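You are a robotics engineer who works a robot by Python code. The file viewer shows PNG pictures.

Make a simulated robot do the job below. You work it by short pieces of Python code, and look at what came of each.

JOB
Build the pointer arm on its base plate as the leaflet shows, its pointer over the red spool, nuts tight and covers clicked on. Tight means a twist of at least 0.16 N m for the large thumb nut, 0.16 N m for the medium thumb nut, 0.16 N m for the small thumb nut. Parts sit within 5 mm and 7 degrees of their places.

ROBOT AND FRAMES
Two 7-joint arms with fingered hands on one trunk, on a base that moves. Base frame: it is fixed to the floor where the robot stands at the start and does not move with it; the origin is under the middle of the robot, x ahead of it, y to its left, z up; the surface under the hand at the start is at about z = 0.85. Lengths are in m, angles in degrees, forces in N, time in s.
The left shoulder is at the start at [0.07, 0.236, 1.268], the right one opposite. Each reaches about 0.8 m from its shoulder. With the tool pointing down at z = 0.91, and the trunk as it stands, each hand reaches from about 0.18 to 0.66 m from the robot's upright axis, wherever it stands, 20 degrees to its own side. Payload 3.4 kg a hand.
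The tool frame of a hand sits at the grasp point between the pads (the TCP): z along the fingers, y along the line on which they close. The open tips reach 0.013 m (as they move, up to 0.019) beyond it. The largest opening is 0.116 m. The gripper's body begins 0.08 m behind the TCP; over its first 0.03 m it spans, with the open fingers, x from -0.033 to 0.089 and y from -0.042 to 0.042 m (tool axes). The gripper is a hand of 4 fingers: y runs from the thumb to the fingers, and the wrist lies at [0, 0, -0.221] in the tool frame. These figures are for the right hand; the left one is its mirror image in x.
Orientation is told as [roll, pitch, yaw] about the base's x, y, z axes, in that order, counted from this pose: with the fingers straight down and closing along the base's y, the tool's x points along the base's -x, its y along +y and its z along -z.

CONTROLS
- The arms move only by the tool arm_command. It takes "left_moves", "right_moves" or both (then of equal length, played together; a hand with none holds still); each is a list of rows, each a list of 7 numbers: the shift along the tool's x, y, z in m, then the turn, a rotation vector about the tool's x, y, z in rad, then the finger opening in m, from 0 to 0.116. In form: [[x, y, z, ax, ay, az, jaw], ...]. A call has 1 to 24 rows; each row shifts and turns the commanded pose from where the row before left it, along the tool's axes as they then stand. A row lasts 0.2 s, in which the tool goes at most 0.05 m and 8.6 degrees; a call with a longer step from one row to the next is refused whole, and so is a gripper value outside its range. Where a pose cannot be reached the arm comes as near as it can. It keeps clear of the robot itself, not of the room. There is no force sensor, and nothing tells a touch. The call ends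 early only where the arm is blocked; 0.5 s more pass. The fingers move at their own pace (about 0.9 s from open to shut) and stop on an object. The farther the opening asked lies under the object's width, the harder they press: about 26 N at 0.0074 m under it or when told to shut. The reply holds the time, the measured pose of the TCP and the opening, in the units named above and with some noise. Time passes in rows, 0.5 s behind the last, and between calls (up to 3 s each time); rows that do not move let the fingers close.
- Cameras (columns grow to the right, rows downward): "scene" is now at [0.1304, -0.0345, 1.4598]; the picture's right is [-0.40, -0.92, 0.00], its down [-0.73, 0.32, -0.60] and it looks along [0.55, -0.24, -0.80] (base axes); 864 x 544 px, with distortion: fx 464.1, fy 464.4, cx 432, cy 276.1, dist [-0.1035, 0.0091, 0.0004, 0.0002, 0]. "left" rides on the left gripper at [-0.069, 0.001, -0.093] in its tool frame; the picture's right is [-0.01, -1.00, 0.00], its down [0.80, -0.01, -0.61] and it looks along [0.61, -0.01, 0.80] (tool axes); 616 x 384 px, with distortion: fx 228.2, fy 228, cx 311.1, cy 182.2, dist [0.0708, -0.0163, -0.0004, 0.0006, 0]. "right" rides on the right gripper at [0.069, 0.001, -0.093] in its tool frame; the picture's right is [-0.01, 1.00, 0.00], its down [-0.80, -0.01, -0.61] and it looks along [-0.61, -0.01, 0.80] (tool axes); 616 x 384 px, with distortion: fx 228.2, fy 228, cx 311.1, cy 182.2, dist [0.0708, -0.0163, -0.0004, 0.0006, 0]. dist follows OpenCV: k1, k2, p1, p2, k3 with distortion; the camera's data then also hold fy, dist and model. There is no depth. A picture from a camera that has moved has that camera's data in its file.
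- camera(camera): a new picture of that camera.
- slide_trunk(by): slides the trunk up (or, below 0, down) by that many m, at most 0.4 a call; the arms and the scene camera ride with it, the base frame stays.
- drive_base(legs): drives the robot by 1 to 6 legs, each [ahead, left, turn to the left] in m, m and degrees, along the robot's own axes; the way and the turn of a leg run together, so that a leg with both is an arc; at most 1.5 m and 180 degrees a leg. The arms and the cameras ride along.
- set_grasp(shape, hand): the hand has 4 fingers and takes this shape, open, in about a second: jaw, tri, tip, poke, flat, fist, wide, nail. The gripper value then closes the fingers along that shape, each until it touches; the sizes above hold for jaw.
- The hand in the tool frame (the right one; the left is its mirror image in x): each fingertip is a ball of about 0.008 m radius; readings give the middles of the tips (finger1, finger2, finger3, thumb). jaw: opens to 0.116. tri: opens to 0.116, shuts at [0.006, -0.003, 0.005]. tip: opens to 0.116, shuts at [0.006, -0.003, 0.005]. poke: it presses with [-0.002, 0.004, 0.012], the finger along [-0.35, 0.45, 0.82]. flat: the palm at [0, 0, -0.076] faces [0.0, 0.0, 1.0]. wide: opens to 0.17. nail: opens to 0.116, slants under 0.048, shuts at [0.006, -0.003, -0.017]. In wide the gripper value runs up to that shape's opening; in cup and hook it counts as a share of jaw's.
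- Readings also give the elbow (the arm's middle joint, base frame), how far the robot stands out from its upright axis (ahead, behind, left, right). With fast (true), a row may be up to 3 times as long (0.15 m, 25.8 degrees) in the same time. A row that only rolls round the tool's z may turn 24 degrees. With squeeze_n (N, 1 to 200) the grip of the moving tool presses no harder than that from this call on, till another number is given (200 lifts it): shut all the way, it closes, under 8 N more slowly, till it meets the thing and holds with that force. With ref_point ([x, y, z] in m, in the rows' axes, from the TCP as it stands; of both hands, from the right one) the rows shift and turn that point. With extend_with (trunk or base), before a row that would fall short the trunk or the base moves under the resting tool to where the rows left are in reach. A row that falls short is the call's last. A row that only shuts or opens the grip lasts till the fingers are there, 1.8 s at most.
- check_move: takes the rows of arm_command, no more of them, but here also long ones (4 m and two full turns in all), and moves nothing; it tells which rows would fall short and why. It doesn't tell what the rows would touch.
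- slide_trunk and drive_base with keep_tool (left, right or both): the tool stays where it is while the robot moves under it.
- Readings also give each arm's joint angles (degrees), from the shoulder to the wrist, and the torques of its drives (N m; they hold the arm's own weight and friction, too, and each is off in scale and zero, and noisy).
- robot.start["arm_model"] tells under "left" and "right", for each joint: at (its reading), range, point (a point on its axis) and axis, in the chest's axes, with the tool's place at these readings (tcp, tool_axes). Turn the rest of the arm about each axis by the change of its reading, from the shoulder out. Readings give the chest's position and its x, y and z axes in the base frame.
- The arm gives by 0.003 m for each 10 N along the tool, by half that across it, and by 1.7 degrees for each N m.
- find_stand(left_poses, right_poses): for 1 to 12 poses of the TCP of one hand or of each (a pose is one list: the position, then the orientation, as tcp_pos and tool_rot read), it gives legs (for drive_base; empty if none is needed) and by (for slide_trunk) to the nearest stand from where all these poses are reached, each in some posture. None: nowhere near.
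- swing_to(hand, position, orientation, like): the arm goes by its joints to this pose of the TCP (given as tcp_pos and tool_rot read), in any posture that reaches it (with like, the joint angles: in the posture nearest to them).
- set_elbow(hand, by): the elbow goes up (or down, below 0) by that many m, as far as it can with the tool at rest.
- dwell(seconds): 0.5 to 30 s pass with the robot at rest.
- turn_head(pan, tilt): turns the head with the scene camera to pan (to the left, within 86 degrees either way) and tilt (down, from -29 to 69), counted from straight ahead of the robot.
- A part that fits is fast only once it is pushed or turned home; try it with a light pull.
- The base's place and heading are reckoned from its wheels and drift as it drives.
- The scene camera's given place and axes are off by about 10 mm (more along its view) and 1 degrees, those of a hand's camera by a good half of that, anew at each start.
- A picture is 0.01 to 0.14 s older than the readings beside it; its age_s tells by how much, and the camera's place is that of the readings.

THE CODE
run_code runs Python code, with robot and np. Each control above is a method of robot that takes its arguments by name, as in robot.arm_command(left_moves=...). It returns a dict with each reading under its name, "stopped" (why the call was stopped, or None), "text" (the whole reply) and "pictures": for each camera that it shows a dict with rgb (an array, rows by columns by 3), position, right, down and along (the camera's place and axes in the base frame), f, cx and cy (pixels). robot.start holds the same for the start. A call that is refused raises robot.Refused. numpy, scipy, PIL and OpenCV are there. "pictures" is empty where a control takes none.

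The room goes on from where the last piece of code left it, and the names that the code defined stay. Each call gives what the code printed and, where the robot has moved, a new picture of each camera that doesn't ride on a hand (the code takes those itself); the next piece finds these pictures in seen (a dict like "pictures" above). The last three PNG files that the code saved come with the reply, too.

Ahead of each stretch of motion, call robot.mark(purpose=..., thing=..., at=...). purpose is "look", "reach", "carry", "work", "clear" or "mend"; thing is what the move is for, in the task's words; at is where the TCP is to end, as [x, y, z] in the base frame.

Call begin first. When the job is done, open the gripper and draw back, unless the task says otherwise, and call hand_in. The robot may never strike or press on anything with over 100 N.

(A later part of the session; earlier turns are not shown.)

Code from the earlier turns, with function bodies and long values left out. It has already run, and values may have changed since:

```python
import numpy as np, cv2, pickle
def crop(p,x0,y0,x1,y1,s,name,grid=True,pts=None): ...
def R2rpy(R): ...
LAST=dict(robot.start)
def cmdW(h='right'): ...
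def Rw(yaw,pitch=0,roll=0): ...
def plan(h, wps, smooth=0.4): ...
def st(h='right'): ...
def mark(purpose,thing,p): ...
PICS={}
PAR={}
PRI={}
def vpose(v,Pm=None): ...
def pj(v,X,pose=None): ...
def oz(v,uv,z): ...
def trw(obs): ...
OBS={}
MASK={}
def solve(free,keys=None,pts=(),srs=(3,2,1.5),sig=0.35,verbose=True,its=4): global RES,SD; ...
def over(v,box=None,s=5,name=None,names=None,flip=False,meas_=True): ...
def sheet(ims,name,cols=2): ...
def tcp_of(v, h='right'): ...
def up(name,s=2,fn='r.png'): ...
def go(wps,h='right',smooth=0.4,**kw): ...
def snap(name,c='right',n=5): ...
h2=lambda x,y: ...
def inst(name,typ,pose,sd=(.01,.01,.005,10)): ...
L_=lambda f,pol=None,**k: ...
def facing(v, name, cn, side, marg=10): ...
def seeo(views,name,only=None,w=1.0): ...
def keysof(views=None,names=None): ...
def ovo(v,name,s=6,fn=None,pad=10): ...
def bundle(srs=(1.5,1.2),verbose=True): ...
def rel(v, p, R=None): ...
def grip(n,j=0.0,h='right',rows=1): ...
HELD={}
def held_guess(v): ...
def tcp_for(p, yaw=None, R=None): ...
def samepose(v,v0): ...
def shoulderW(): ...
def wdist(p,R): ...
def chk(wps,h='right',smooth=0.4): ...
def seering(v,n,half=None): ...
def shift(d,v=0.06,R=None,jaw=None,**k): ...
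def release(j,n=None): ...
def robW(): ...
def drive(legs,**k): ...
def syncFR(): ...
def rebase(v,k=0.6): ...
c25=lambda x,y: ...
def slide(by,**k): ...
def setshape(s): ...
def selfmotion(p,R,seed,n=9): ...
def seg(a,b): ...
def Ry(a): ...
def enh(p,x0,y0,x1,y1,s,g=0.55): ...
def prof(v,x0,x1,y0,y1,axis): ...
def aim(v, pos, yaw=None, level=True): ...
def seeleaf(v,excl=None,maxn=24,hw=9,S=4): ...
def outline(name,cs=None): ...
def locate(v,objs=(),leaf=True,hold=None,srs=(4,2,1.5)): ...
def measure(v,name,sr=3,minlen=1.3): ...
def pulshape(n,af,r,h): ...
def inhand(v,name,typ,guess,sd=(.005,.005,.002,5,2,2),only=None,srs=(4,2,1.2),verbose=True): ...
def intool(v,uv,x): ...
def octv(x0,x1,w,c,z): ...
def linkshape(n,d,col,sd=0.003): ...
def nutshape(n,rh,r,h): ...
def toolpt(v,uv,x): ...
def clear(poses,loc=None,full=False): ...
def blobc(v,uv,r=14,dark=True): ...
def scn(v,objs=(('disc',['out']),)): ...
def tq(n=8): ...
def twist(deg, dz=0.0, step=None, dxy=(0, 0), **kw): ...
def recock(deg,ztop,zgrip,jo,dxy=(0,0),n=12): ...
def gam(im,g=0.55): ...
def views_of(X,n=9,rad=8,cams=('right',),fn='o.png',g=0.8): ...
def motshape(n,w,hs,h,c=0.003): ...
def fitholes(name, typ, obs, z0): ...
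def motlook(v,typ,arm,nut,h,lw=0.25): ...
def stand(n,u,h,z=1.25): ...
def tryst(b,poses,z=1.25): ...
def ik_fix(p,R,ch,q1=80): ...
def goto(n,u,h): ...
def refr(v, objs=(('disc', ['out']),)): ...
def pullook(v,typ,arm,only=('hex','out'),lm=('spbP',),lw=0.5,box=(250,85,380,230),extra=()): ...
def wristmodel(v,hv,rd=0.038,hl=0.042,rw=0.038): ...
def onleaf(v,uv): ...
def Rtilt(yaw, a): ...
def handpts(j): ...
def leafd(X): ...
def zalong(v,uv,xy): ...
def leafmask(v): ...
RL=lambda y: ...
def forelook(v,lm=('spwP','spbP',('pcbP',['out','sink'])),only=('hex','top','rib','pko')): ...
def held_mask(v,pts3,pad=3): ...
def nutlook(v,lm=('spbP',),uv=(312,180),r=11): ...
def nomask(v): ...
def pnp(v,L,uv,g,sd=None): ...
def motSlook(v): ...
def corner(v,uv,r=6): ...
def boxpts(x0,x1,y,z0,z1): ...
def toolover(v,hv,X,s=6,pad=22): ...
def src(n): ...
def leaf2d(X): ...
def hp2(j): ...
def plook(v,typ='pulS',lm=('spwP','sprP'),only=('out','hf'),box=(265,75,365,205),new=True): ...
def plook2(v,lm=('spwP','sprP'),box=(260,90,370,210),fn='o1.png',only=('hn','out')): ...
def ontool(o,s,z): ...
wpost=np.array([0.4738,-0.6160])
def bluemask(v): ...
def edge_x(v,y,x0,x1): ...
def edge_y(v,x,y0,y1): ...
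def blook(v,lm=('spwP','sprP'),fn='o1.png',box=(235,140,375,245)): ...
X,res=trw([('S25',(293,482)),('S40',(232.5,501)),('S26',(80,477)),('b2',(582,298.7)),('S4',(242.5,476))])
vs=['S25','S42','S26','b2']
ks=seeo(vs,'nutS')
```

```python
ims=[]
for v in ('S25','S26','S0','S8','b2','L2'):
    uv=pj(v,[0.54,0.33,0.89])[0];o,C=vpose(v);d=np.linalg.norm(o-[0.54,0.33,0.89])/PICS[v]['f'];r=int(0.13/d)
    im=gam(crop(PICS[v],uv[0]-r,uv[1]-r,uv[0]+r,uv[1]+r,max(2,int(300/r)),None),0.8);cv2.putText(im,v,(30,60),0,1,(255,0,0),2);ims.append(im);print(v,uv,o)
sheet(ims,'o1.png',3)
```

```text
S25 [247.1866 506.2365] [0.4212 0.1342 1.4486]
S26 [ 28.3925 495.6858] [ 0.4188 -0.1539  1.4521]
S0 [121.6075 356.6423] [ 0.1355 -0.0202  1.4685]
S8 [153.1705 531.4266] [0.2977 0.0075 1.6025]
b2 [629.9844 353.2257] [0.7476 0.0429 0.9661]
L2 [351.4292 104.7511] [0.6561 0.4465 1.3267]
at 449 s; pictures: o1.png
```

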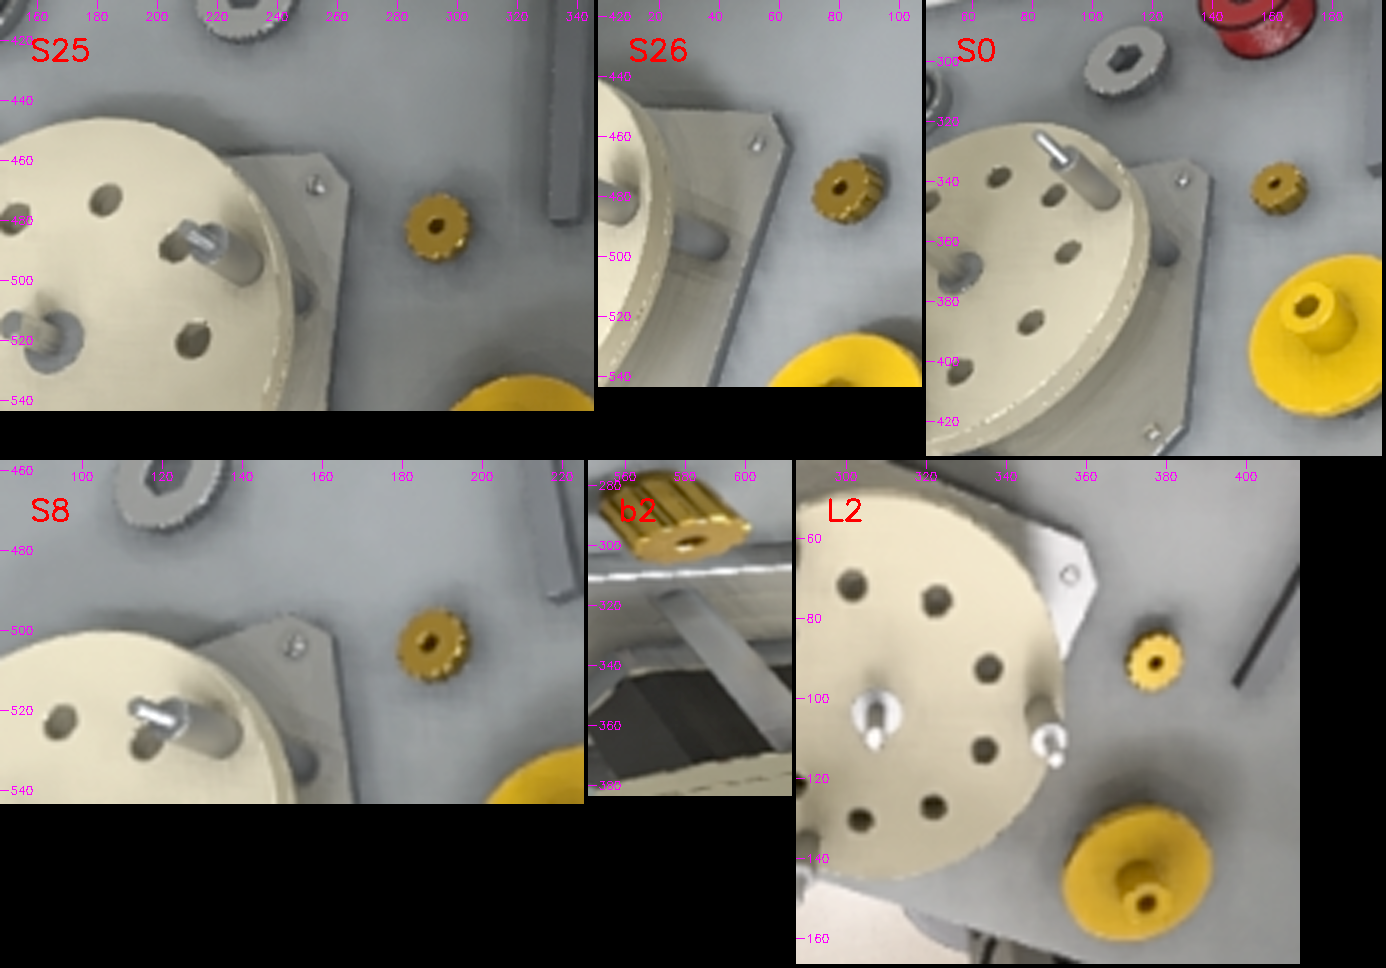

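```python
ptop,r1=trw([('S25',(210,483.5)),('S0',(82,325)),('S8',(114,519)),('L2',(352.5,115)),('S42',(137.5,507))]);print('post top',ptop,r1)
hole,r2=trw([('S25',(182.5,473)),('S0',(69,339)),('S8',(94.5,522.5)),('L2',(322.5,75.5))]);print('disc hole',hole,r2)
zd=hole[2]
E=oz('S25',np.array([[182,446],[205,450],[225,461],[238,478],[242.5,500],[241,520],[235,540],[160,448.5]],float),zd)
A=np.c_[2*E[:,:2],np.ones(len(E))];s=np.linalg.lstsq(A,(E[:,:2]**2).sum(1),rcond=None)[0];dc=s[:2];dr=np.sqrt(s[2]+dc@dc);print('disc',dc,dr,zd)
ctop,r3=trw([('S0',(131,381.5)),('L2',(375,151))]);print('crank top',ctop,r3)
print('bar',oz('S25',np.array([[331.5,479],[339.5,479]],float),0.861),oz('S42',np.array([[271,496],[280,496],[274.5,403],[283,403]],float),0.861))
def capsules(j):
    C=[]
    for x in (-.019,.019):
        for s in (-1,1):
            t=np.array([x,s*(j/2+.008),.005]);k=np.array([x,s*(.036+.2*j),-.043]);b=np.array([x,s*.030,-.08])
            for f in np.linspace(0,1,9):C.append([*(t*(1-f)+k*f),.008+.004*f])
            for f in np.linspace(0,1,5):C.append([*(k*(1-f)+b*f),.012])
    for p in hp2(j)[40:]:C.append([*p,0])
    for y in (-.015,.015):
        for z in (-.08,-.1,-.12):C+= [[.092,y,z,0],[.06,y,z,0]]
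    return np.array(C)
def cyl(X,c,r,z0,z1):
    a=np.linalg.norm(X[:,:2]-c[:2],axis=1)-r;b=np.maximum(z0-X[:,2],X[:,2]-z1);return np.where((a<0)&(b<0),np.maximum(a,b),np.hypot(np.maximum(a,0),np.maximum(b,0)))
def box(X,lo,hi):
    d=np.maximum(np.array(lo)-X,X-np.array(hi));return np.linalg.norm(np.maximum(d,0),axis=1)+np.minimum(d.max(1),0)
nS=PAR['o_nutS'][:3].copy();b=robW();b=(b[0][0],b[0][1],b[1])
for xs in (0.019,-0.019):
  for yaw in range(0,360,15):
    R=Rw(yaw);p=nS-R@np.array([xs,0,0]);C=capsules(0.035);o=[]
    for dz in (0,0.01,0.03,0.06):
        X=C[:,:3]@R.T+p+[0,0,dz]
        o.append([(cyl(X,ptop,.007,.85,ptop[2])-C[:,3]).min(),(cyl(X,dc,dr,zd-.012,zd)-C[:,3]).min(),(box(X,[.43,.324,.84],[.6,.51,.855])-C[:,3]).min(),(box(X,[.568,.224,.84],[.69,.239,.862])-C[:,3]).min()])
    o=np.array(o).min(0)
    if o.min()>0.004:print(xs,yaw,(o*1000).round(0),'q7',ik_fix(p,R,stand(*b,1.25))[0].round(0))
```

```text
post top [0.5468 0.3427 0.9699] [array([ 0.3, -0.4]), array([0.6, 0.4]), array([0.2, 0.1]), array([-0. ,  0.2]), array([-1.3, -0.5])]
disc hole [0.5744 0.4021 0.9129] [array([ 0.3, -0.2]), array([-0.2, -0. ]), array([0. , 0.3]), array([ 0. , -0.1])]
disc [0.5249 0.4089] 0.08200136478733792 0.912871537929968
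crank top [0.4763 0.2735 0.9381] [array([ 8.7, -9.3]), array([-7.7,  2.9])]
bar [[0.5727 0.2397 0.861 ]
 [0.5721 0.2299 0.861 ]] [[0.5715 0.2384 0.861 ]
 [0.5703 0.2276 0.861 ]
 [0.691  0.2389 0.861 ]
 [0.6896 0.2274 0.861 ]]
0.019 285 [ 6. 31. 24.  4.] q7 [  70.   -4. -101.   86. -110.   79.  -85.]
-0.019 105 [21. 40. 24.  4.] q7 [  59.   -3.  -92.   86. -121.   88.   91.]
at 449 s; pictures: none, as the robot has not moved
```

```python
def clr(xs,yaw,j,dzs=(0,0.01,0.03,0.06),off=(0,0)):
    R=Rw(yaw);p=nS-R@np.array([xs,0,0])+[off[0],off[1],0];C=capsules(j);o=[]
    for dz in dzs:
        X=C[:,:3]@R.T+p+[0,0,dz]
        o.append([(cyl(X,ptop,.007,.85,ptop[2])-C[:,3]).min(),(cyl(X,dc,dr,zd-.012,zd)-C[:,3]).min(),(box(X,[.43,.324,.84],[.6,.51,.855])-C[:,3]).min(),(box(X,[.570,.228,.84],[.69,.239,.862])-C[:,3]).min()])
    return np.array(o).min(0)
for xs in (0.019,-0.019):
  for yaw in range(0,360,10):
    o=clr(xs,yaw,0.033)
    if o.min()>0.001:print(xs,yaw,(o*1000).round(0),'q7',ik_fix(nS-Rw(yaw)@np.array([xs,0,0]),Rw(yaw),stand(*b,1.25))[0].round(0))
for yaw in (170,190,210):tryst(b,[('post',np.r_[wpost,1.02]-Rw(yaw)@np.array([xs,0,0]),yaw) for xs in (0.019,-0.019)])
for xs in (0.019,):
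  print([ (yaw,ik_fix(np.r_[wpost,1.02]-Rw(yaw)@np.array([xs,0,0]),Rw(yaw),stand(*b,1.25))[0][[1,6]].round(0)) for yaw in range(210,-130,-30)])
```

```text
0.019 280 [ 6. 31. 26.  6.] q7 [  69.   -4. -101.   86. -110.   80.  -80.]
0.019 290 [ 9. 31. 22.  1.] q7 [  70.   -4. -102.   86. -109.   79.  -90.]
0.019 350 [15.  3.  7.  6.] q7 [  72.   -7. -103.   80. -106.   77. -153.]
-0.019 100 [21. 36. 26.  6.] q7 [  66.   -4.  -98.   86. -113.   82.   99.]
-0.019 110 [22. 43. 22.  1.] q7 [  60.   -3.  -92.   86. -120.   88.   86.]
-0.019 170 [15.  3.  7.  6.] q7 [  64.   -6.  -95.   80. -115.   83.   25.]
stand (np.float64(0.29637475403690017), np.float64(0.07135087201126901), np.float64(16.123689445363237)) S [ 0.424 -0.136  1.25 ]
  post     d 0.478 hor 0.478 az -102 [  80.  145.  -95.   81.  -80.   81. -129.] e 0.0000
  post     d 0.488 hor 0.488 az  -98 [  80.  138.  -94.   77.  -81.   82. -126.] e 0.0000
stand (np.float64(0.29637475403690017), np.float64(0.07135087201126901), np.float64(16.123689445363237)) S [ 0.424 -0.136  1.25 ]
  post     d 0.484 hor 0.484 az -102 [  80.  143.  -95.   78.  -80.   81. -150.] e 0.0000
  post     d 0.481 hor 0.481 az  -98 [  81.  140.  -94.   79.  -81.   82. -145.] e 0.0000
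stand (np.float64(0.29637475403690017), np.float64(0.07135087201126901), np.float64(16.123689445363237)) S [ 0.424 -0.136  1.25 ]
  post     d 0.491 hor 0.490 az -102 [  81.  142.  -95.   76.  -80.   82. -171.] e 0.0000
  post     d 0.475 hor 0.475 az  -98 [  81.  141.  -93.   81.  -82.   82. -164.] e 0.0000
[(210, array([ 142., -171.])), (180, array([ 144., -140.])), (150, array([ 145., -108.])), (120, array([146., -76.])), (90, array([145., -45.])), (60, array([143., -14.])), (30, array([141.,  16.])), (0, array([139.,  44.])), (-30, array([138.,  72.])), (-60, array([137., 100.])), (-90, array([138., 129.])), (-120, array([140., 158.]))]
at 449 s; pictures: none, as the robot has not moved
```

```python
st('left')
mark('clear','blue link',[0.474,-0.636,1.055])
release(0.04)
pc,Rc=cmdW()
go([(pc+[0,0,0.05],Rc,0.04,0.14)],smooth=0.2)
v='x7';snap(v);PRI['v_'+v]=(np.zeros(6),np.array([.002]*6));locate(v,('spwP',),srs=(6,4,2,1.5))
inst('bluP','blu',[0.474,-0.616,1.0045,-91.2,0,0],sd=(.002,.002,.002,2,2,2));ks=seeo(v,'bluP',['sq','top']);solve(['o_bluP'],keys=ks,srs=(4,2,1.5))
over(v,(220,0,400,220),5,'o1.png',['bluP.hex','bluP.sq','bluP.top','wend.stud','wend.top','pulSP.out','sprP.lab'])
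```

```text
left t=448.8 W [0.5192 0.5224 1.2294] [ 0.  0. 35.] err mm [-2.2 -3.3  0.8] deg [-0.08 -0.06  0.5 ] op 0.116 q [168.7, 79.5, -135.0, 113.1, -65.2, 115.5, -37.2] tq [4.55, -7.57, 4.72, -1.35, 0.16, -0.24, 0.16] chest z 1.2444
right t=451.0 W [ 0.473  -0.6347  1.0545] [-0.6  0.2 89. ] err mm [-3.2 -0.6 -1.4] deg [-0.21 -0.6   0.24] op 0.0394 q [91.1, 139.1, -83.4, 72.1, -92.8, 96.2, -50.0] tq [-5.92, -0.88, 6.25, -0.26, 0.16, 0.13, 0.05] chest z 1.2436
x7 leaf pts 23 corr [-1.5 -0.7 -0.9 -0.2 -2.1 -2.6] sd [0.3  0.32 0.61 1.   1.59 0.5 ] res {'spwP.lab': 0.27, 'spwP.hub': 0.07, 'pt': 0.06}
med|r| {'x7': 0.24}
o_bluP [  0.4749  -0.6161   1.0053 -90.9648  -0.6781   1.5678] sd [0.0002 0.0001 0.0003 0.16   0.382  1.3615]
at 451 s; pictures: scene, o1.png
```

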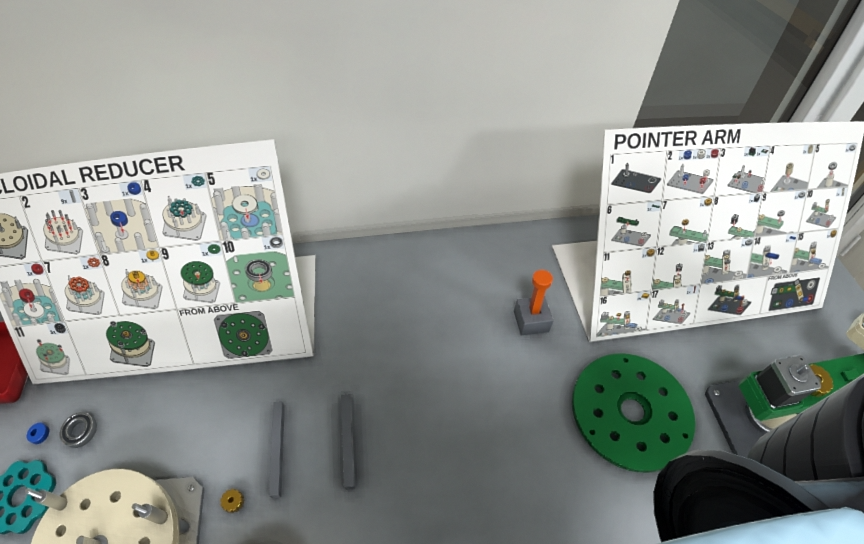

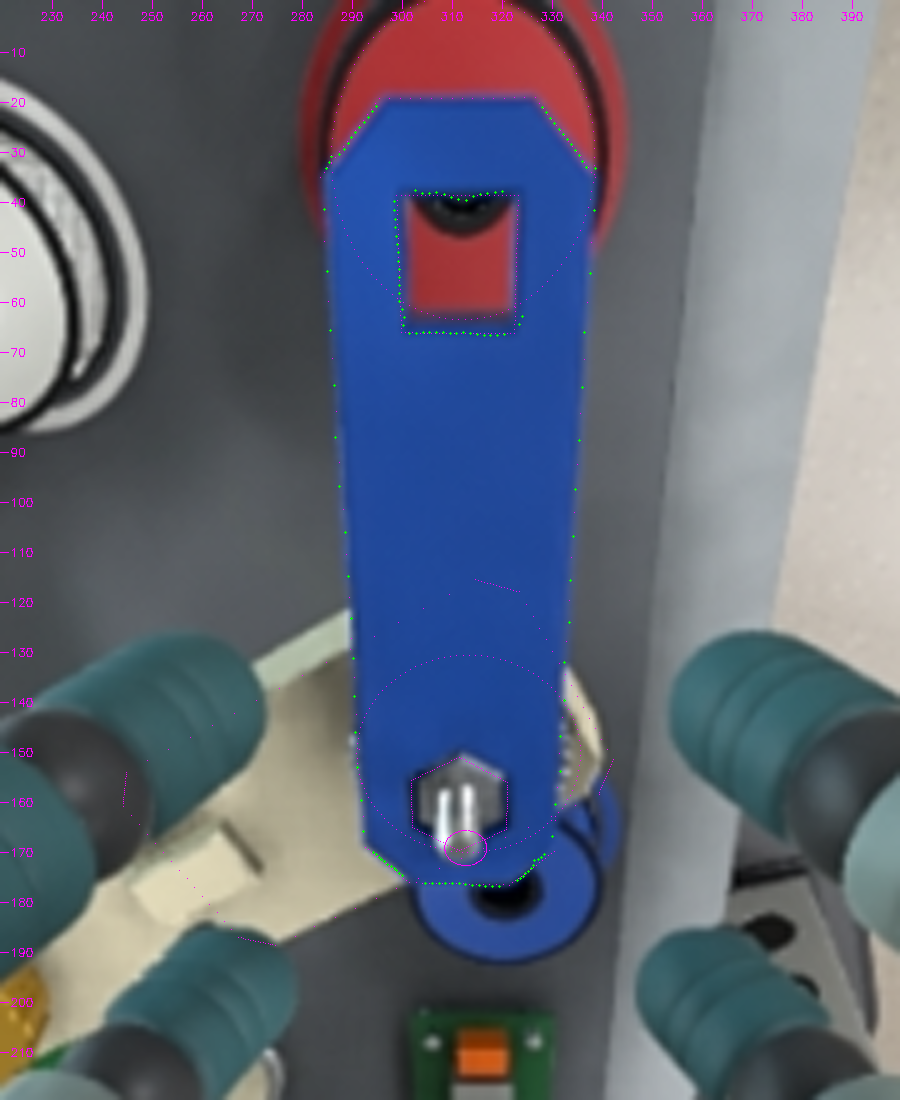

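```python
Rn=Rw(100);tn=nS-Rn@np.array([-0.019,0,0]);print(tn)
wps=[((0.50,-0.60,1.062),Rw(90),0.036,0.24),((0.60,-0.46,1.065),Rw(91),0.035,0.248),((0.675,-0.25,1.06),Rw(93),0.034,0.248),((0.675,-0.03,1.04),Rw(96),0.034,0.248),((0.60,0.20,0.975),Rn,0.034,0.248),((tn[0]+0.002,tn[1]-0.004,0.93),Rn,0.034,0.22),((tn[0]+0.002,tn[1]-0.002,0.893),Rn,0.034,0.12)]
P=plan('right',wps,0.4);print(len(P));clear(P)
C=capsules(0.034)
print([round(float(min((cyl(C[:,:3]@R.T+p,ptop,.007,.85,ptop[2])-C[:,3]).min(),(cyl(C[:,:3]@R.T+p,np.array([.775,-.133]),.014,.85,.96)-C[:,3]).min())),3) for p,R,j in P])
mark('reach','small thumb nut',tn)
go(wps)
v='y1';snap(v);scn('S43')
up(v,2,'o2.png')
print(tcp_of(v)[0],R2rpy(tcp_of(v)[1]),pj(v,nS))
```

```text
[0.5745 0.2672 0.864 ]
24
min leaf 0.110 wall 0.254
[0.526, 0.493, 0.447, 0.4, 0.354, 0.307, 0.261, 0.216, 0.173, 0.136, 0.109, 0.098, 0.094, 0.106, 0.133, 0.17, 0.201, 0.19, 0.143, 0.101, 0.068, 0.047, 0.032, 0.028]
right t=457.4 W [0.5704 0.2623 0.8894] [ -0.3   0.4 100.4] err mm [-6.1 -2.9 -3.6] deg [-0.34 -0.37  0.42] op 0.0354 q [74.9, -3.3, -101.6, 91.9, -106.0, 80.5, 104.0] tq [10.16, -1.54, 6.05, 1.26, 0.09, 0.09, 0.12] chest z 1.247
[0.5729 0.2629 0.8878] [ -0.3201   0.5897 100.4263] [[309.7527 185.5317]]
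at 457 s; pictures: scene, o2.png
```

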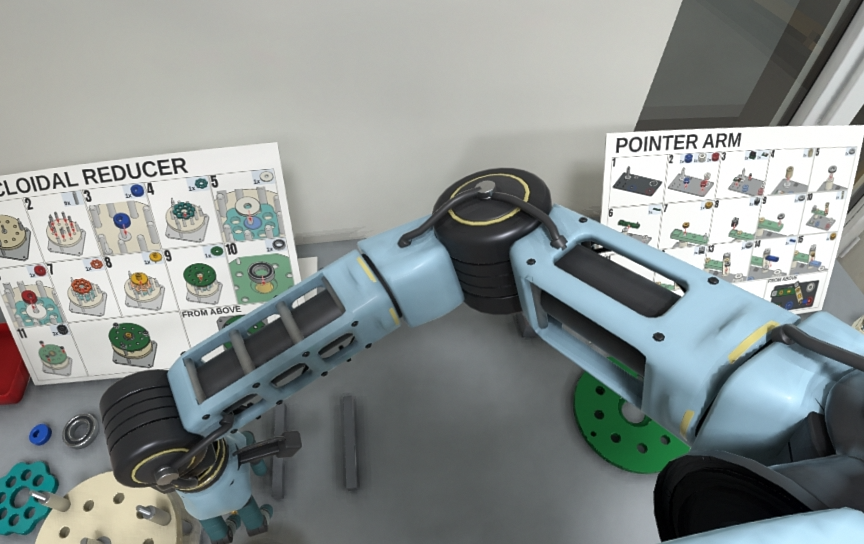

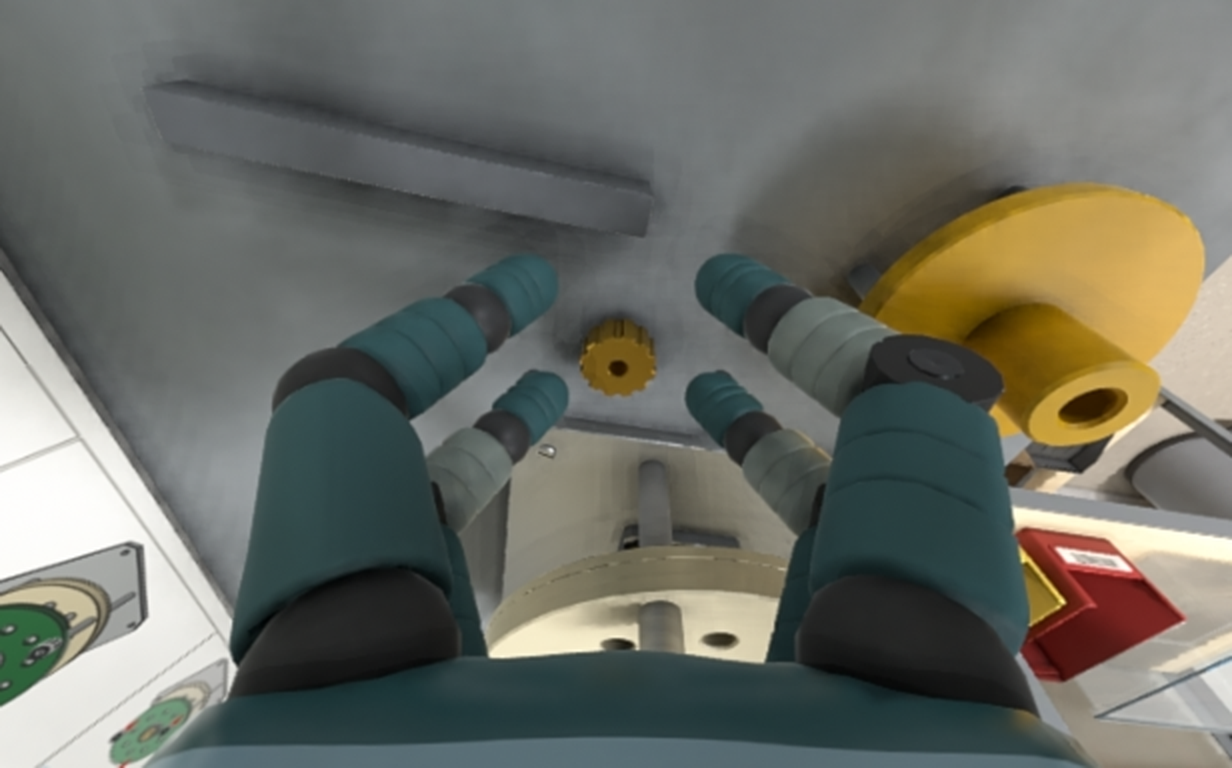

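```python
v='y1'
inst('n2','nutS',[0.571,0.285,0.864,0],sd=(.004,.004,.002,.01));PAR['o_n2'][:3]=oz(v,blobc(v,(309,184),8)[0],0.864)
ks=seeo(v,'n2',['hole','out','outn']);solve(['o_n2'],keys=ks,srs=(2,1.5))
ovo(v,'n2',14,'o1.png')
ctop,r3=trw([('S0',(151.5,381.5)),('L2',(375,151)),('y1',(545,202.5))]);print('crank top',ctop,r3)
for z in (0.875,0.885,0.895):
    E=oz(v,np.array([[433,160],[470,116],[520,95],[570,94],[601,125],[585,170],[500,217]],float),z)
    A=np.c_[2*E[:,:2],np.ones(len(E))];s=np.linalg.lstsq(A,(E[:,:2]**2).sum(1),rcond=None)[0];print(z,s[:2],np.sqrt(s[2]+s[:2]@s[:2]))
print('bar top far edge',oz(v,np.array([[323,118],[84,72.]]),0.861))
```

```text
med|r| {'y1': 0.41}
o_n2 [ 0.5719  0.2858  0.8623 -0.    ] sd [0.0001 0.0006 0.0007 0.01  ]
crank top [0.4736 0.254  0.912 ] [array([11.8, -1.8]), array([-2.1,  0.2]), array([-5.7, 26. ])]
0.875 [0.4696 0.2456] 0.040670095284227825
0.885 [0.4801 0.2409] 0.03698963148372539
0.895 [0.4906 0.2362] 0.033309167683229925
bar top far edge [[0.5719 0.2398 0.861 ]
 [0.6907 0.2401 0.861 ]]
at 457 s; pictures: o1.png
```

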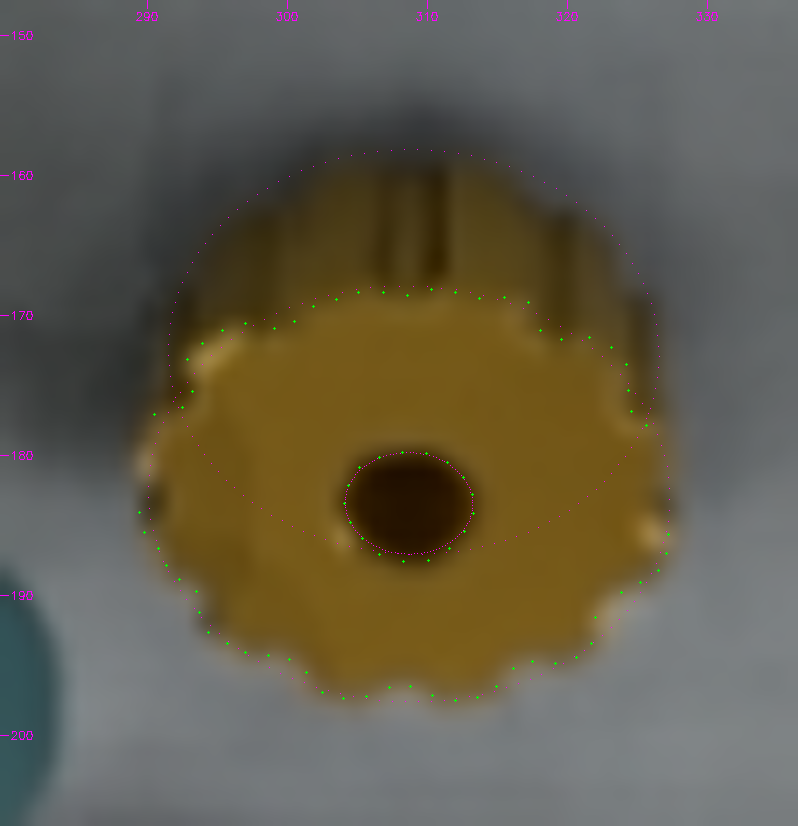

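```python
print(trw([('S0',(171,381.5)),('L2',(375,151)),('y1',(545,202.5))]))
n2=PAR['o_n2'][:3].copy();Rn=Rw(98)
a,Ra=rel('y1',n2-Rn@np.array([-0.0185,0,0])+[0,0,0.0035],Rn)
go([(a+[0,0,0.012],Ra,0.034,0.06),(a,Ra,0.034,0.04)],smooth=0.2)
v='y2';snap(v);t,R=tcp_of(v)
c,ax=blobc(v,pj(v,n2)[0],8);print(c,ax,trw([('y1',(308.7,183.5)),('y2',c)]))
inst('n3','nutS',[*oz(v,c,n2[2]),0],sd=(.004,.004,.003,.01));ks=seeo(v,'n3',['hole','out','outn']);solve(['o_n3'],keys=ks,srs=(2,1.5))
print('tool',(R.T@(PAR['o_n3'][:3]-t)*1000).round(2),t,LAST['right_fingertips'])
over(v,(230,90,400,250),6,'o2.png')
```

```text
(array([0.4721, 0.2461, 0.9046]), [array([0.5, 0.3]), array([0.3, 0.1]), array([-2.,  2.])])
right t=458.7 W [0.5729 0.2679 0.8681] [ 0.2 -0.2 97.9] err mm [-5.2 -1.9 -2.9] deg [-0.35 -0.19  0.35] op 0.0354 q [72.6, -4.1, -103.1, 88.5, -107.6, 78.0, 104.7] tq [9.54, -2.07, 5.87, 1.42, 0.03, 0.03, 0.1] chest z 1.247
[314.3672 199.8921] [ 8.397  10.9682] (array([0.5732, 0.2783, 0.872 ]), [array([-0.2,  0. ]), array([ 0.3, -0. ])])
med|r| {'y2': 0.38}
o_n3 [ 0.5724  0.2853  0.8644 -0.    ] sd [0.0001 0.0005 0.0005 0.01  ]
tool [-17.43   0.42   2.62] [0.5753 0.2681 0.867 ] [[0.0194, 0.0245, 0.0042], [-0.019, 0.0249, 0.0041], [-0.0191, -0.0251, 0.0042], [0.0179, -0.0244, 0.004]]
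at 459 s; pictures: scene, o2.png
```

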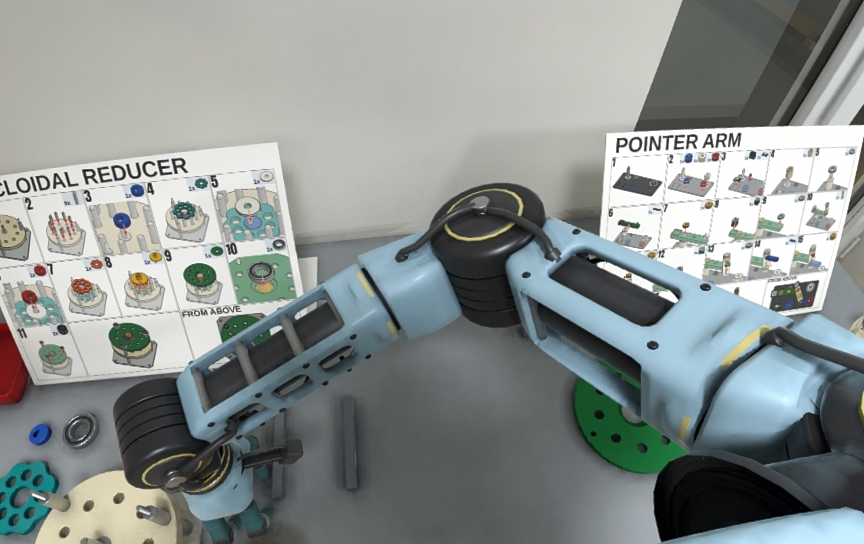

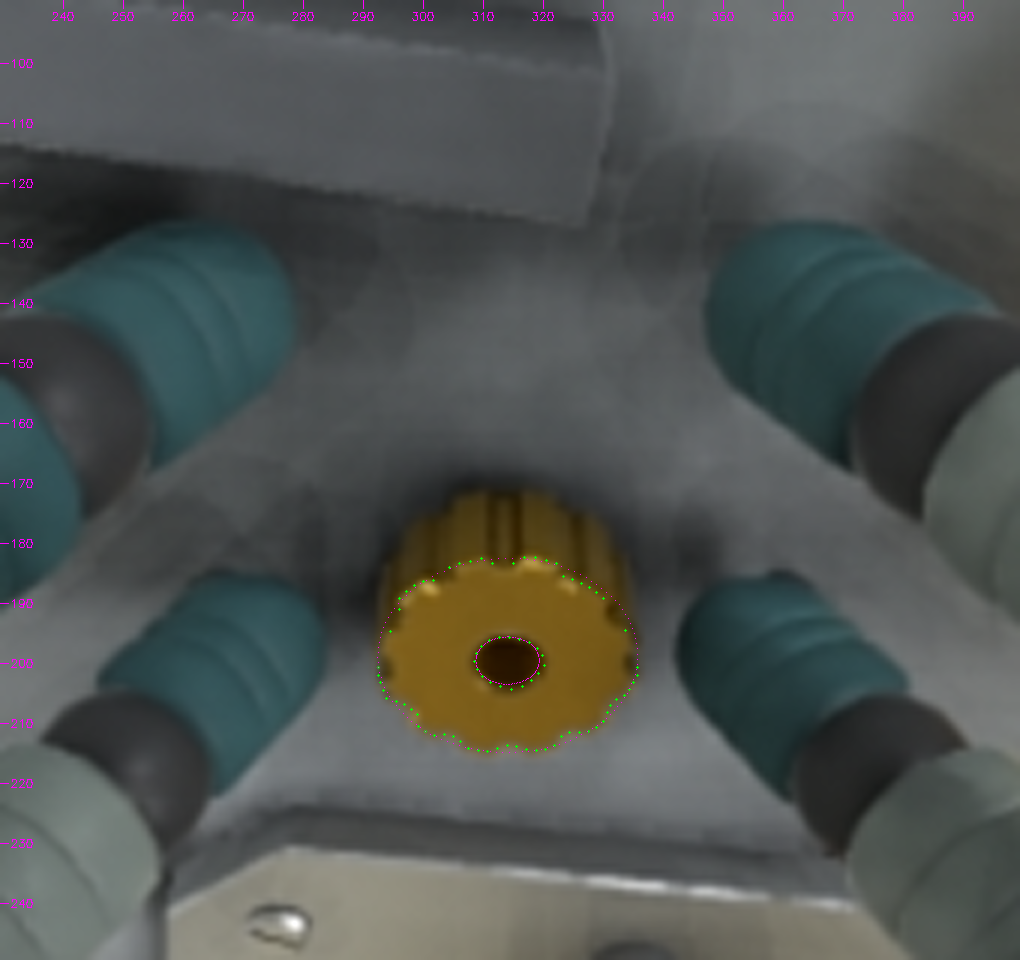

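```python
shift([0,-0.0003,-0.0028],0.03)
grip(14)
v='y3';snap(v);t,R=tcp_of(v)
def nutfit(v,c0=(314,204),fn=None,only=('hole','out','outn')):
    t,R=tcp_of(v);c,ax=blobc(v,c0,8);l=toolpt(v,c,-0.0185)
    m=MASK[v].copy()
    for k in keysof(None,['H']):del OBS[k]
    inst('H','nutS',[*(t+R@l),0],sd=(.003,.003,.003,.01));ks=seeo(v,'H',only);solve(['o_H'],keys=ks,srs=(2,1.5),verbose=False)
    l2=R.T@(PAR['o_H'][:3]-t);print('hole px',c.round(2),ax.round(1),'at x=-18.5:',(l*1000).round(1),'by size',(l2*1000).round(1))
    return c,l,l2
nutfit(v)
tips=[pj(v,t+R@np.array(f))[0] for f in LAST['right_fingertips']];print(np.round(tips,1))
crop(PICS[v],250,100,380,240,7,'o1.png',pts=tips)
```

```text
right t=459.4 W [0.5722 0.2665 0.8655] [ 0.2 -0.2 97.9] err mm [-5.9 -3.1 -2.7] deg [-0.35 -0.19  0.35] op 0.0354 q [72.3, -4.1, -103.3, 88.3, -107.8, 77.7, 104.6] tq [9.47, -1.75, 5.88, 0.94, 0.11, 0.01, 0.07] chest z 1.247
right t=464.5 W [0.5725 0.2664 0.8652] [ 0.2 -0.2 97.9] err mm [-5.6 -3.1 -3. ] deg [-0.35 -0.19  0.35] op 0.0043 q [72.3, -4.1, -103.3, 88.3, -107.8, 77.7, 104.6] tq [10.12, -2.28, 6.02, 0.93, 0.07, 0.23, 0.08] chest z 1.247
 tips [[0.0189, 0.007, 0.0038], [-0.019, 0.0185, 0.0038], [-0.0192, -0.0172, 0.0042], [0.0181, -0.0034, 0.0034]]
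hole px [314.78 204.4 ] [ 9.2 11.1] at x=-18.5: [-18.5   0.8   0. ] by size [-17.8   0.7  -0.5]
[[327.9 143.1]
 [344.7 200.7]
 [284.4 200.4]
 [306.7 144.9]]
at 465 s; pictures: scene, o1.png
```

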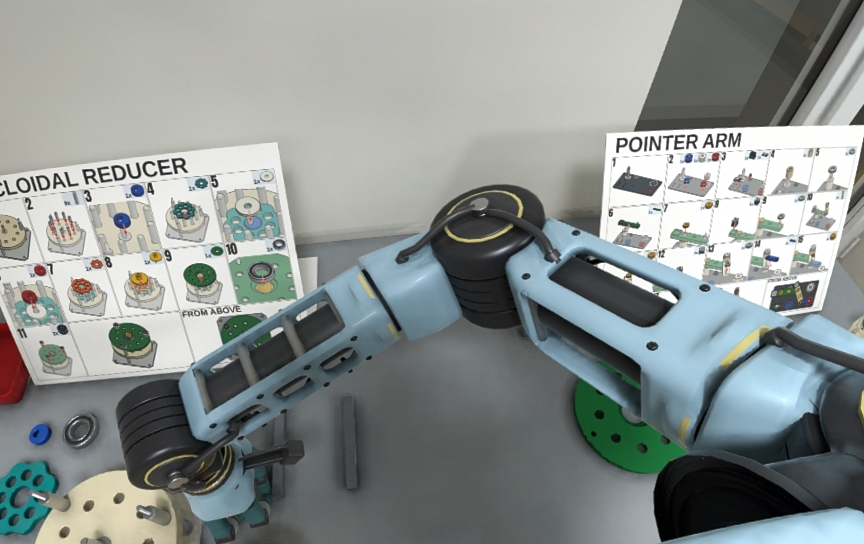

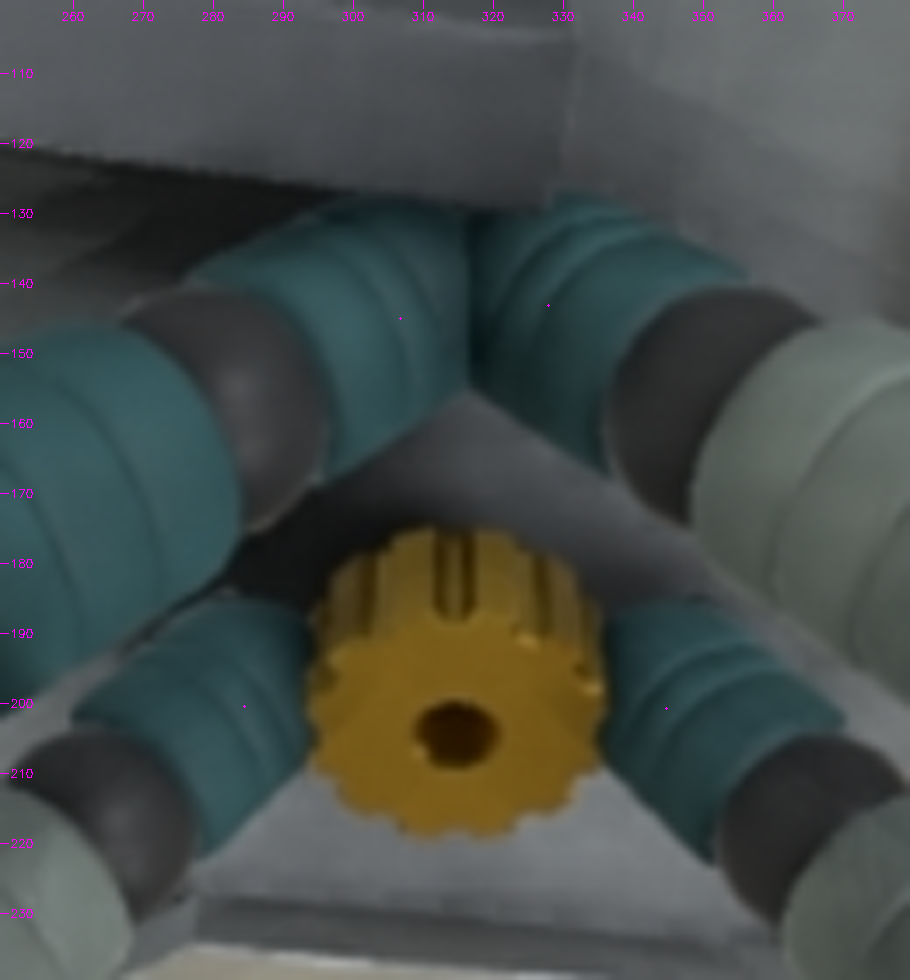

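```python
Rg=tcp_of('y3')[1];HELD['p']=np.array([-0.0185,0.0008,0.0]);HELD['R']=Rg.T@np.eye(3)
wpost=np.array([0.4745,-0.6161]);YA=205
Rt=Rw(YA);tg=np.r_[wpost,1.040]-Rt@HELD['p']+[0.002,0.002,0.001];print(tg)
pc,Rc=cmdW()
wps=[(pc+[0,0.0005,0.02],Rc,0,0.12),(pc+[0.005,-0.012,0.07],Rc,0,0.22),((0.62,0.16,1.0),Rw(104),0,0.248),((0.675,-0.03,1.045),Rw(127),0,0.248),((0.675,-0.25,1.06),Rw(153),0,0.248),((0.60,-0.46,1.063),Rw(182),0,0.248),((tg[0],tg[1],1.052),Rt,0,0.248),(tg,Rt,0,0.08)]
P=plan('right',wps,0.4);print(len(P));clear(P)
C=capsules(0.0)
print([round(float(min((cyl(C[:,:3]@R.T+p,ptop,.007,.85,ptop[2])-C[:,3]).min(),(cyl(C[:,:3]@R.T+p,np.array([.775,-.133]),.014,.85,.96)-C[:,3]).min())),3) for p,R,j in P])
mark('carry','small thumb nut',[tg[0],tg[1],1.023])
go(wps)
v='y4';snap(v);up(v,2,'o2.png');nutfit(v);print(LAST['right_fingertips'])
```

```text
[ 0.4929 -0.6056  1.041 ]
24
min leaf 0.109 wall 0.225
[0.022, 0.034, 0.06, 0.096, 0.142, 0.189, 0.206, 0.183, 0.147, 0.118, 0.103, 0.104, 0.12, 0.15, 0.187, 0.226, 0.266, 0.309, 0.352, 0.397, 0.435, 0.466, 0.481, 0.481]
right t=470.6 W [ 0.4893 -0.608   1.0412] [   0.2    0.5 -154.8] err mm [-3.6 -2.5  0.2] deg [ 0.03 -0.54  0.22] op 0.0043 q [92.5, 142.1, -87.1, 81.9, -92.2, 93.6, -159.3] tq [-5.62, -0.34, 6.68, 0.14, 0.16, 0.1, 0.12] chest z 1.2493
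hole px [314.46 203.44] [ 8.8 12.3] at x=-18.5: [-18.5   0.6   0.8] by size [-17.7   0.6  -0.1]
[[0.0189, 0.007, 0.0038], [-0.019, 0.0185, 0.0038], [-0.019, -0.0158, 0.0045], [0.0181, -0.0034, 0.0034]]
at 471 s; pictures: scene, o2.png
```

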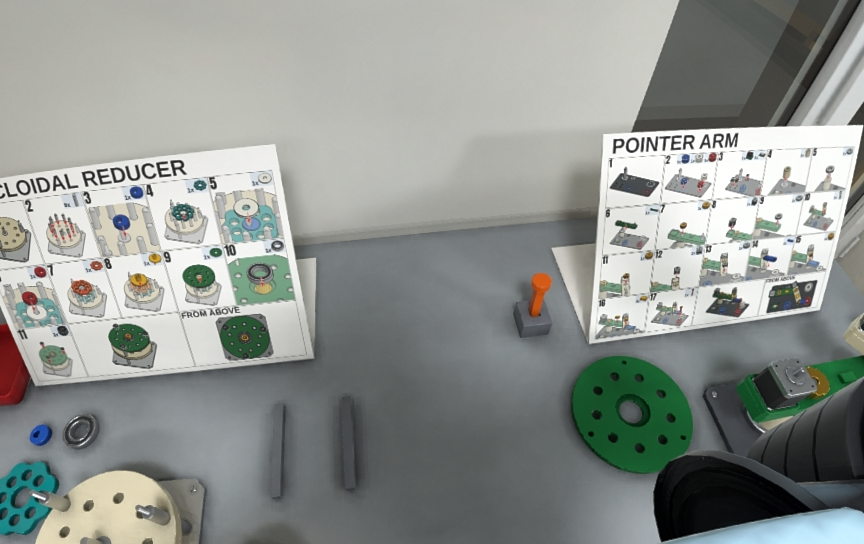

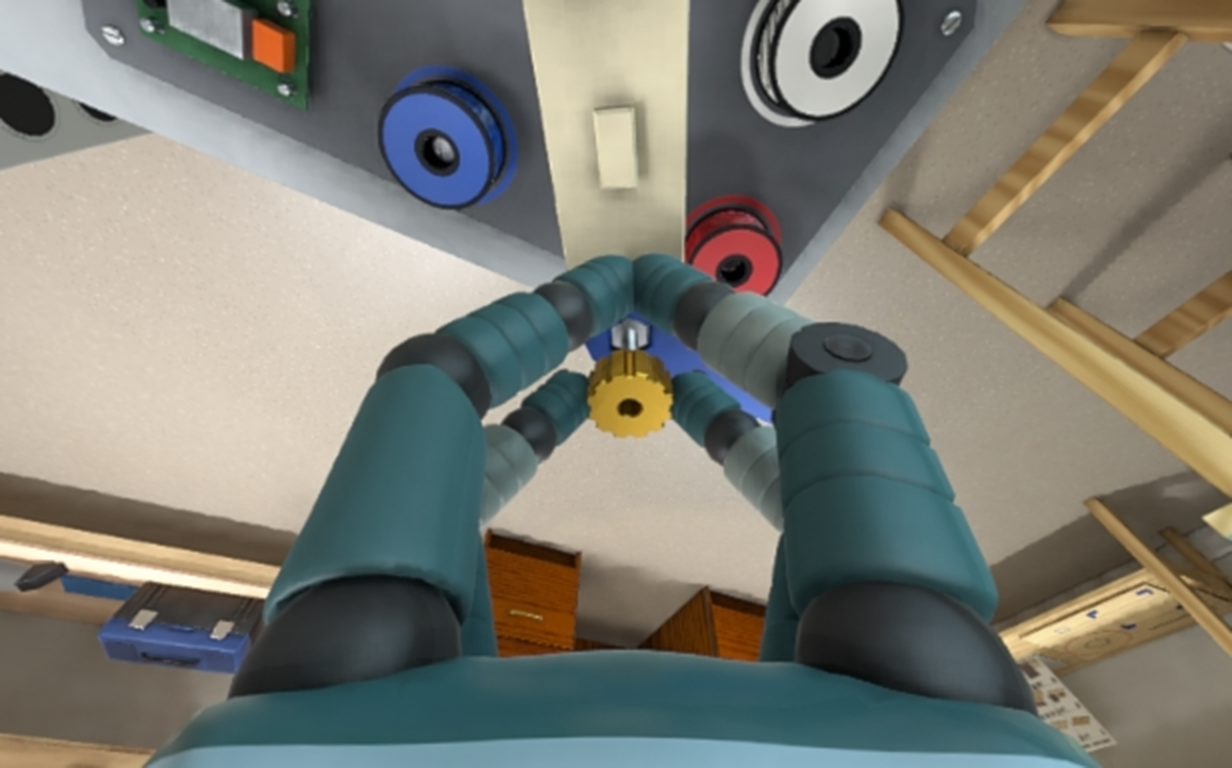

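```python
def nlook(v,lm=('spbP','spwP'),new=True,c0=(314,204),fn='o1.png',leaf=False):
    if new:snap(v)
    PRI['v_'+v]=(np.zeros(6),np.array([.002]*6));locate(v,lm,leaf=leaf,srs=(7,4,2,1.5))
    c,l,l2=nutfit(v,c0);t,R=tcp_of(v);print('tcp',t,R2rpy(R).round(1),'nut',t+R@l,PAR['o_H'][:3],LAST['right_fingertips'])
    a=over(v,(265,145,365,230),9,None,['H.hole','H.out','H.foot','bluP.hex','bluP.top','wend.stud'],meas_=False)
    sheet([a,gam(crop(PICS[v],265,145,365,230,9,None),0.8)],fn)
PAR['o_wend'][:2]=[0.4745,-0.6161];PAR['d_wend'][6]=0.035
nlook('y4',lm=('spbP','spwP',('pcbP',['out'])),new=False)
```

```text
y4 leaf pts 0 corr [ 0.6 -2.8  0.7 -0.2  0.1  0.7] sd [0.48 0.35 0.15 1.19 1.85 0.48] res {'spbP.lab': 0.09, 'spbP.hub': 0.23, 'spwP.lab': 0.24, 'spwP.hub': 0.15, 'pcbP.out': 0.53}
hole px [314.46 203.44] [ 8.8 12.3] at x=-18.5: [-18.5   0.6   0.8] by size [-17.6   0.6  -0.1]
tcp [ 0.4908 -0.6079  1.0408] [   0.2    0.6 -154.8] nut [ 0.4743 -0.6163  1.0397] [ 0.4751 -0.6159  1.0407] [[0.0189, 0.007, 0.0038], [-0.019, 0.0185, 0.0038], [-0.019, -0.0158, 0.0045], [0.0181, -0.0034, 0.0034]]
at 471 s; pictures: o1.png
```

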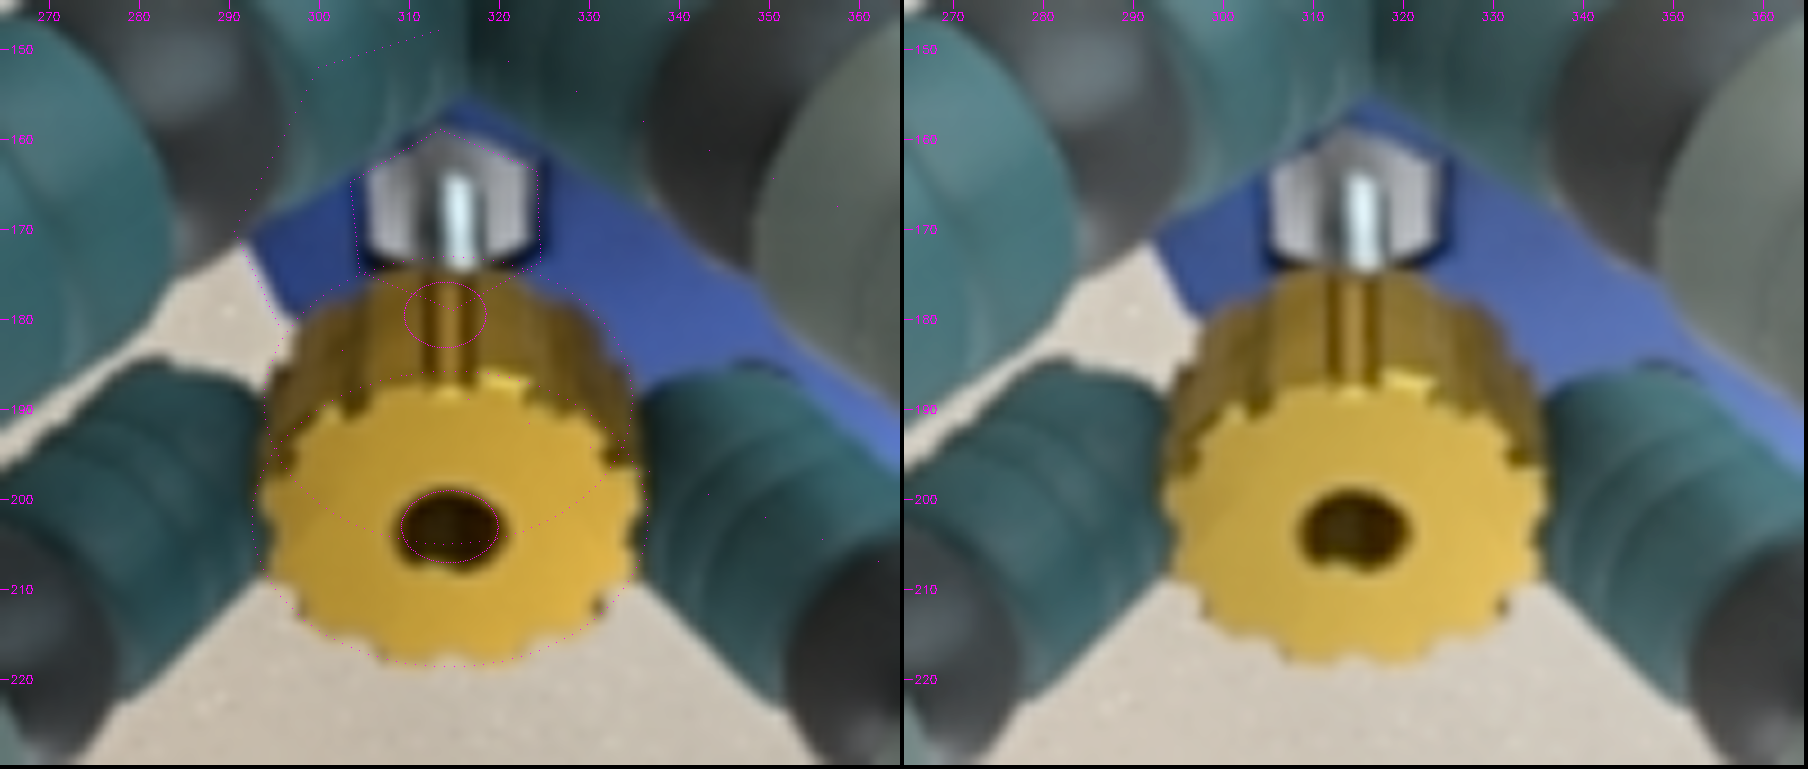

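```python
print(oz('y4',np.array([314.7,167.]),1.0035))
shift([0,0.0,-0.0085],0.03)
nlook('y5',lm=('spbP','spwP',('pcbP',['out'])),fn='o2.png')
```

```text
[ 0.4761 -0.616   1.0035]
right t=471.6 W [ 0.4901 -0.6069  1.0322] [   0.1    0.5 -154.9] err mm [-2.9 -1.4 -0.3] deg [ 0.12 -0.5   0.12] op 0.0043 q [93.2, 142.1, -88.0, 81.7, -92.7, 93.1, -159.4] tq [-4.72, -1.26, 6.22, -0.23, 0.1, -0.01, 0.06] chest z 1.2471
y5 leaf pts 0 corr [ 0.7 -2.3  1.   1.7  0.2 -0.1] sd [0.46 0.32 0.14 1.11 1.84 0.47] res {'spbP.lab': 0.11, 'spbP.hub': 0.18, 'spwP.lab': 0.26, 'spwP.hub': 0.13, 'pcbP.out': 0.53}
hole px [314.47 203.44] [ 8.8 12.3] at x=-18.5: [-18.5   0.6   0.8] by size [-17.5   0.6  -0.3]
tcp [ 0.4912 -0.6081  1.0323] [   0.1    0.6 -154.8] nut [ 0.4748 -0.6165  1.0313] [ 0.4757 -0.616   1.0324] [[0.0189, 0.007, 0.0038], [-0.019, 0.0185, 0.0038], [-0.019, -0.0158, 0.0045], [0.0181, -0.0034, 0.0034]]
at 472 s; pictures: scene, o2.png
```

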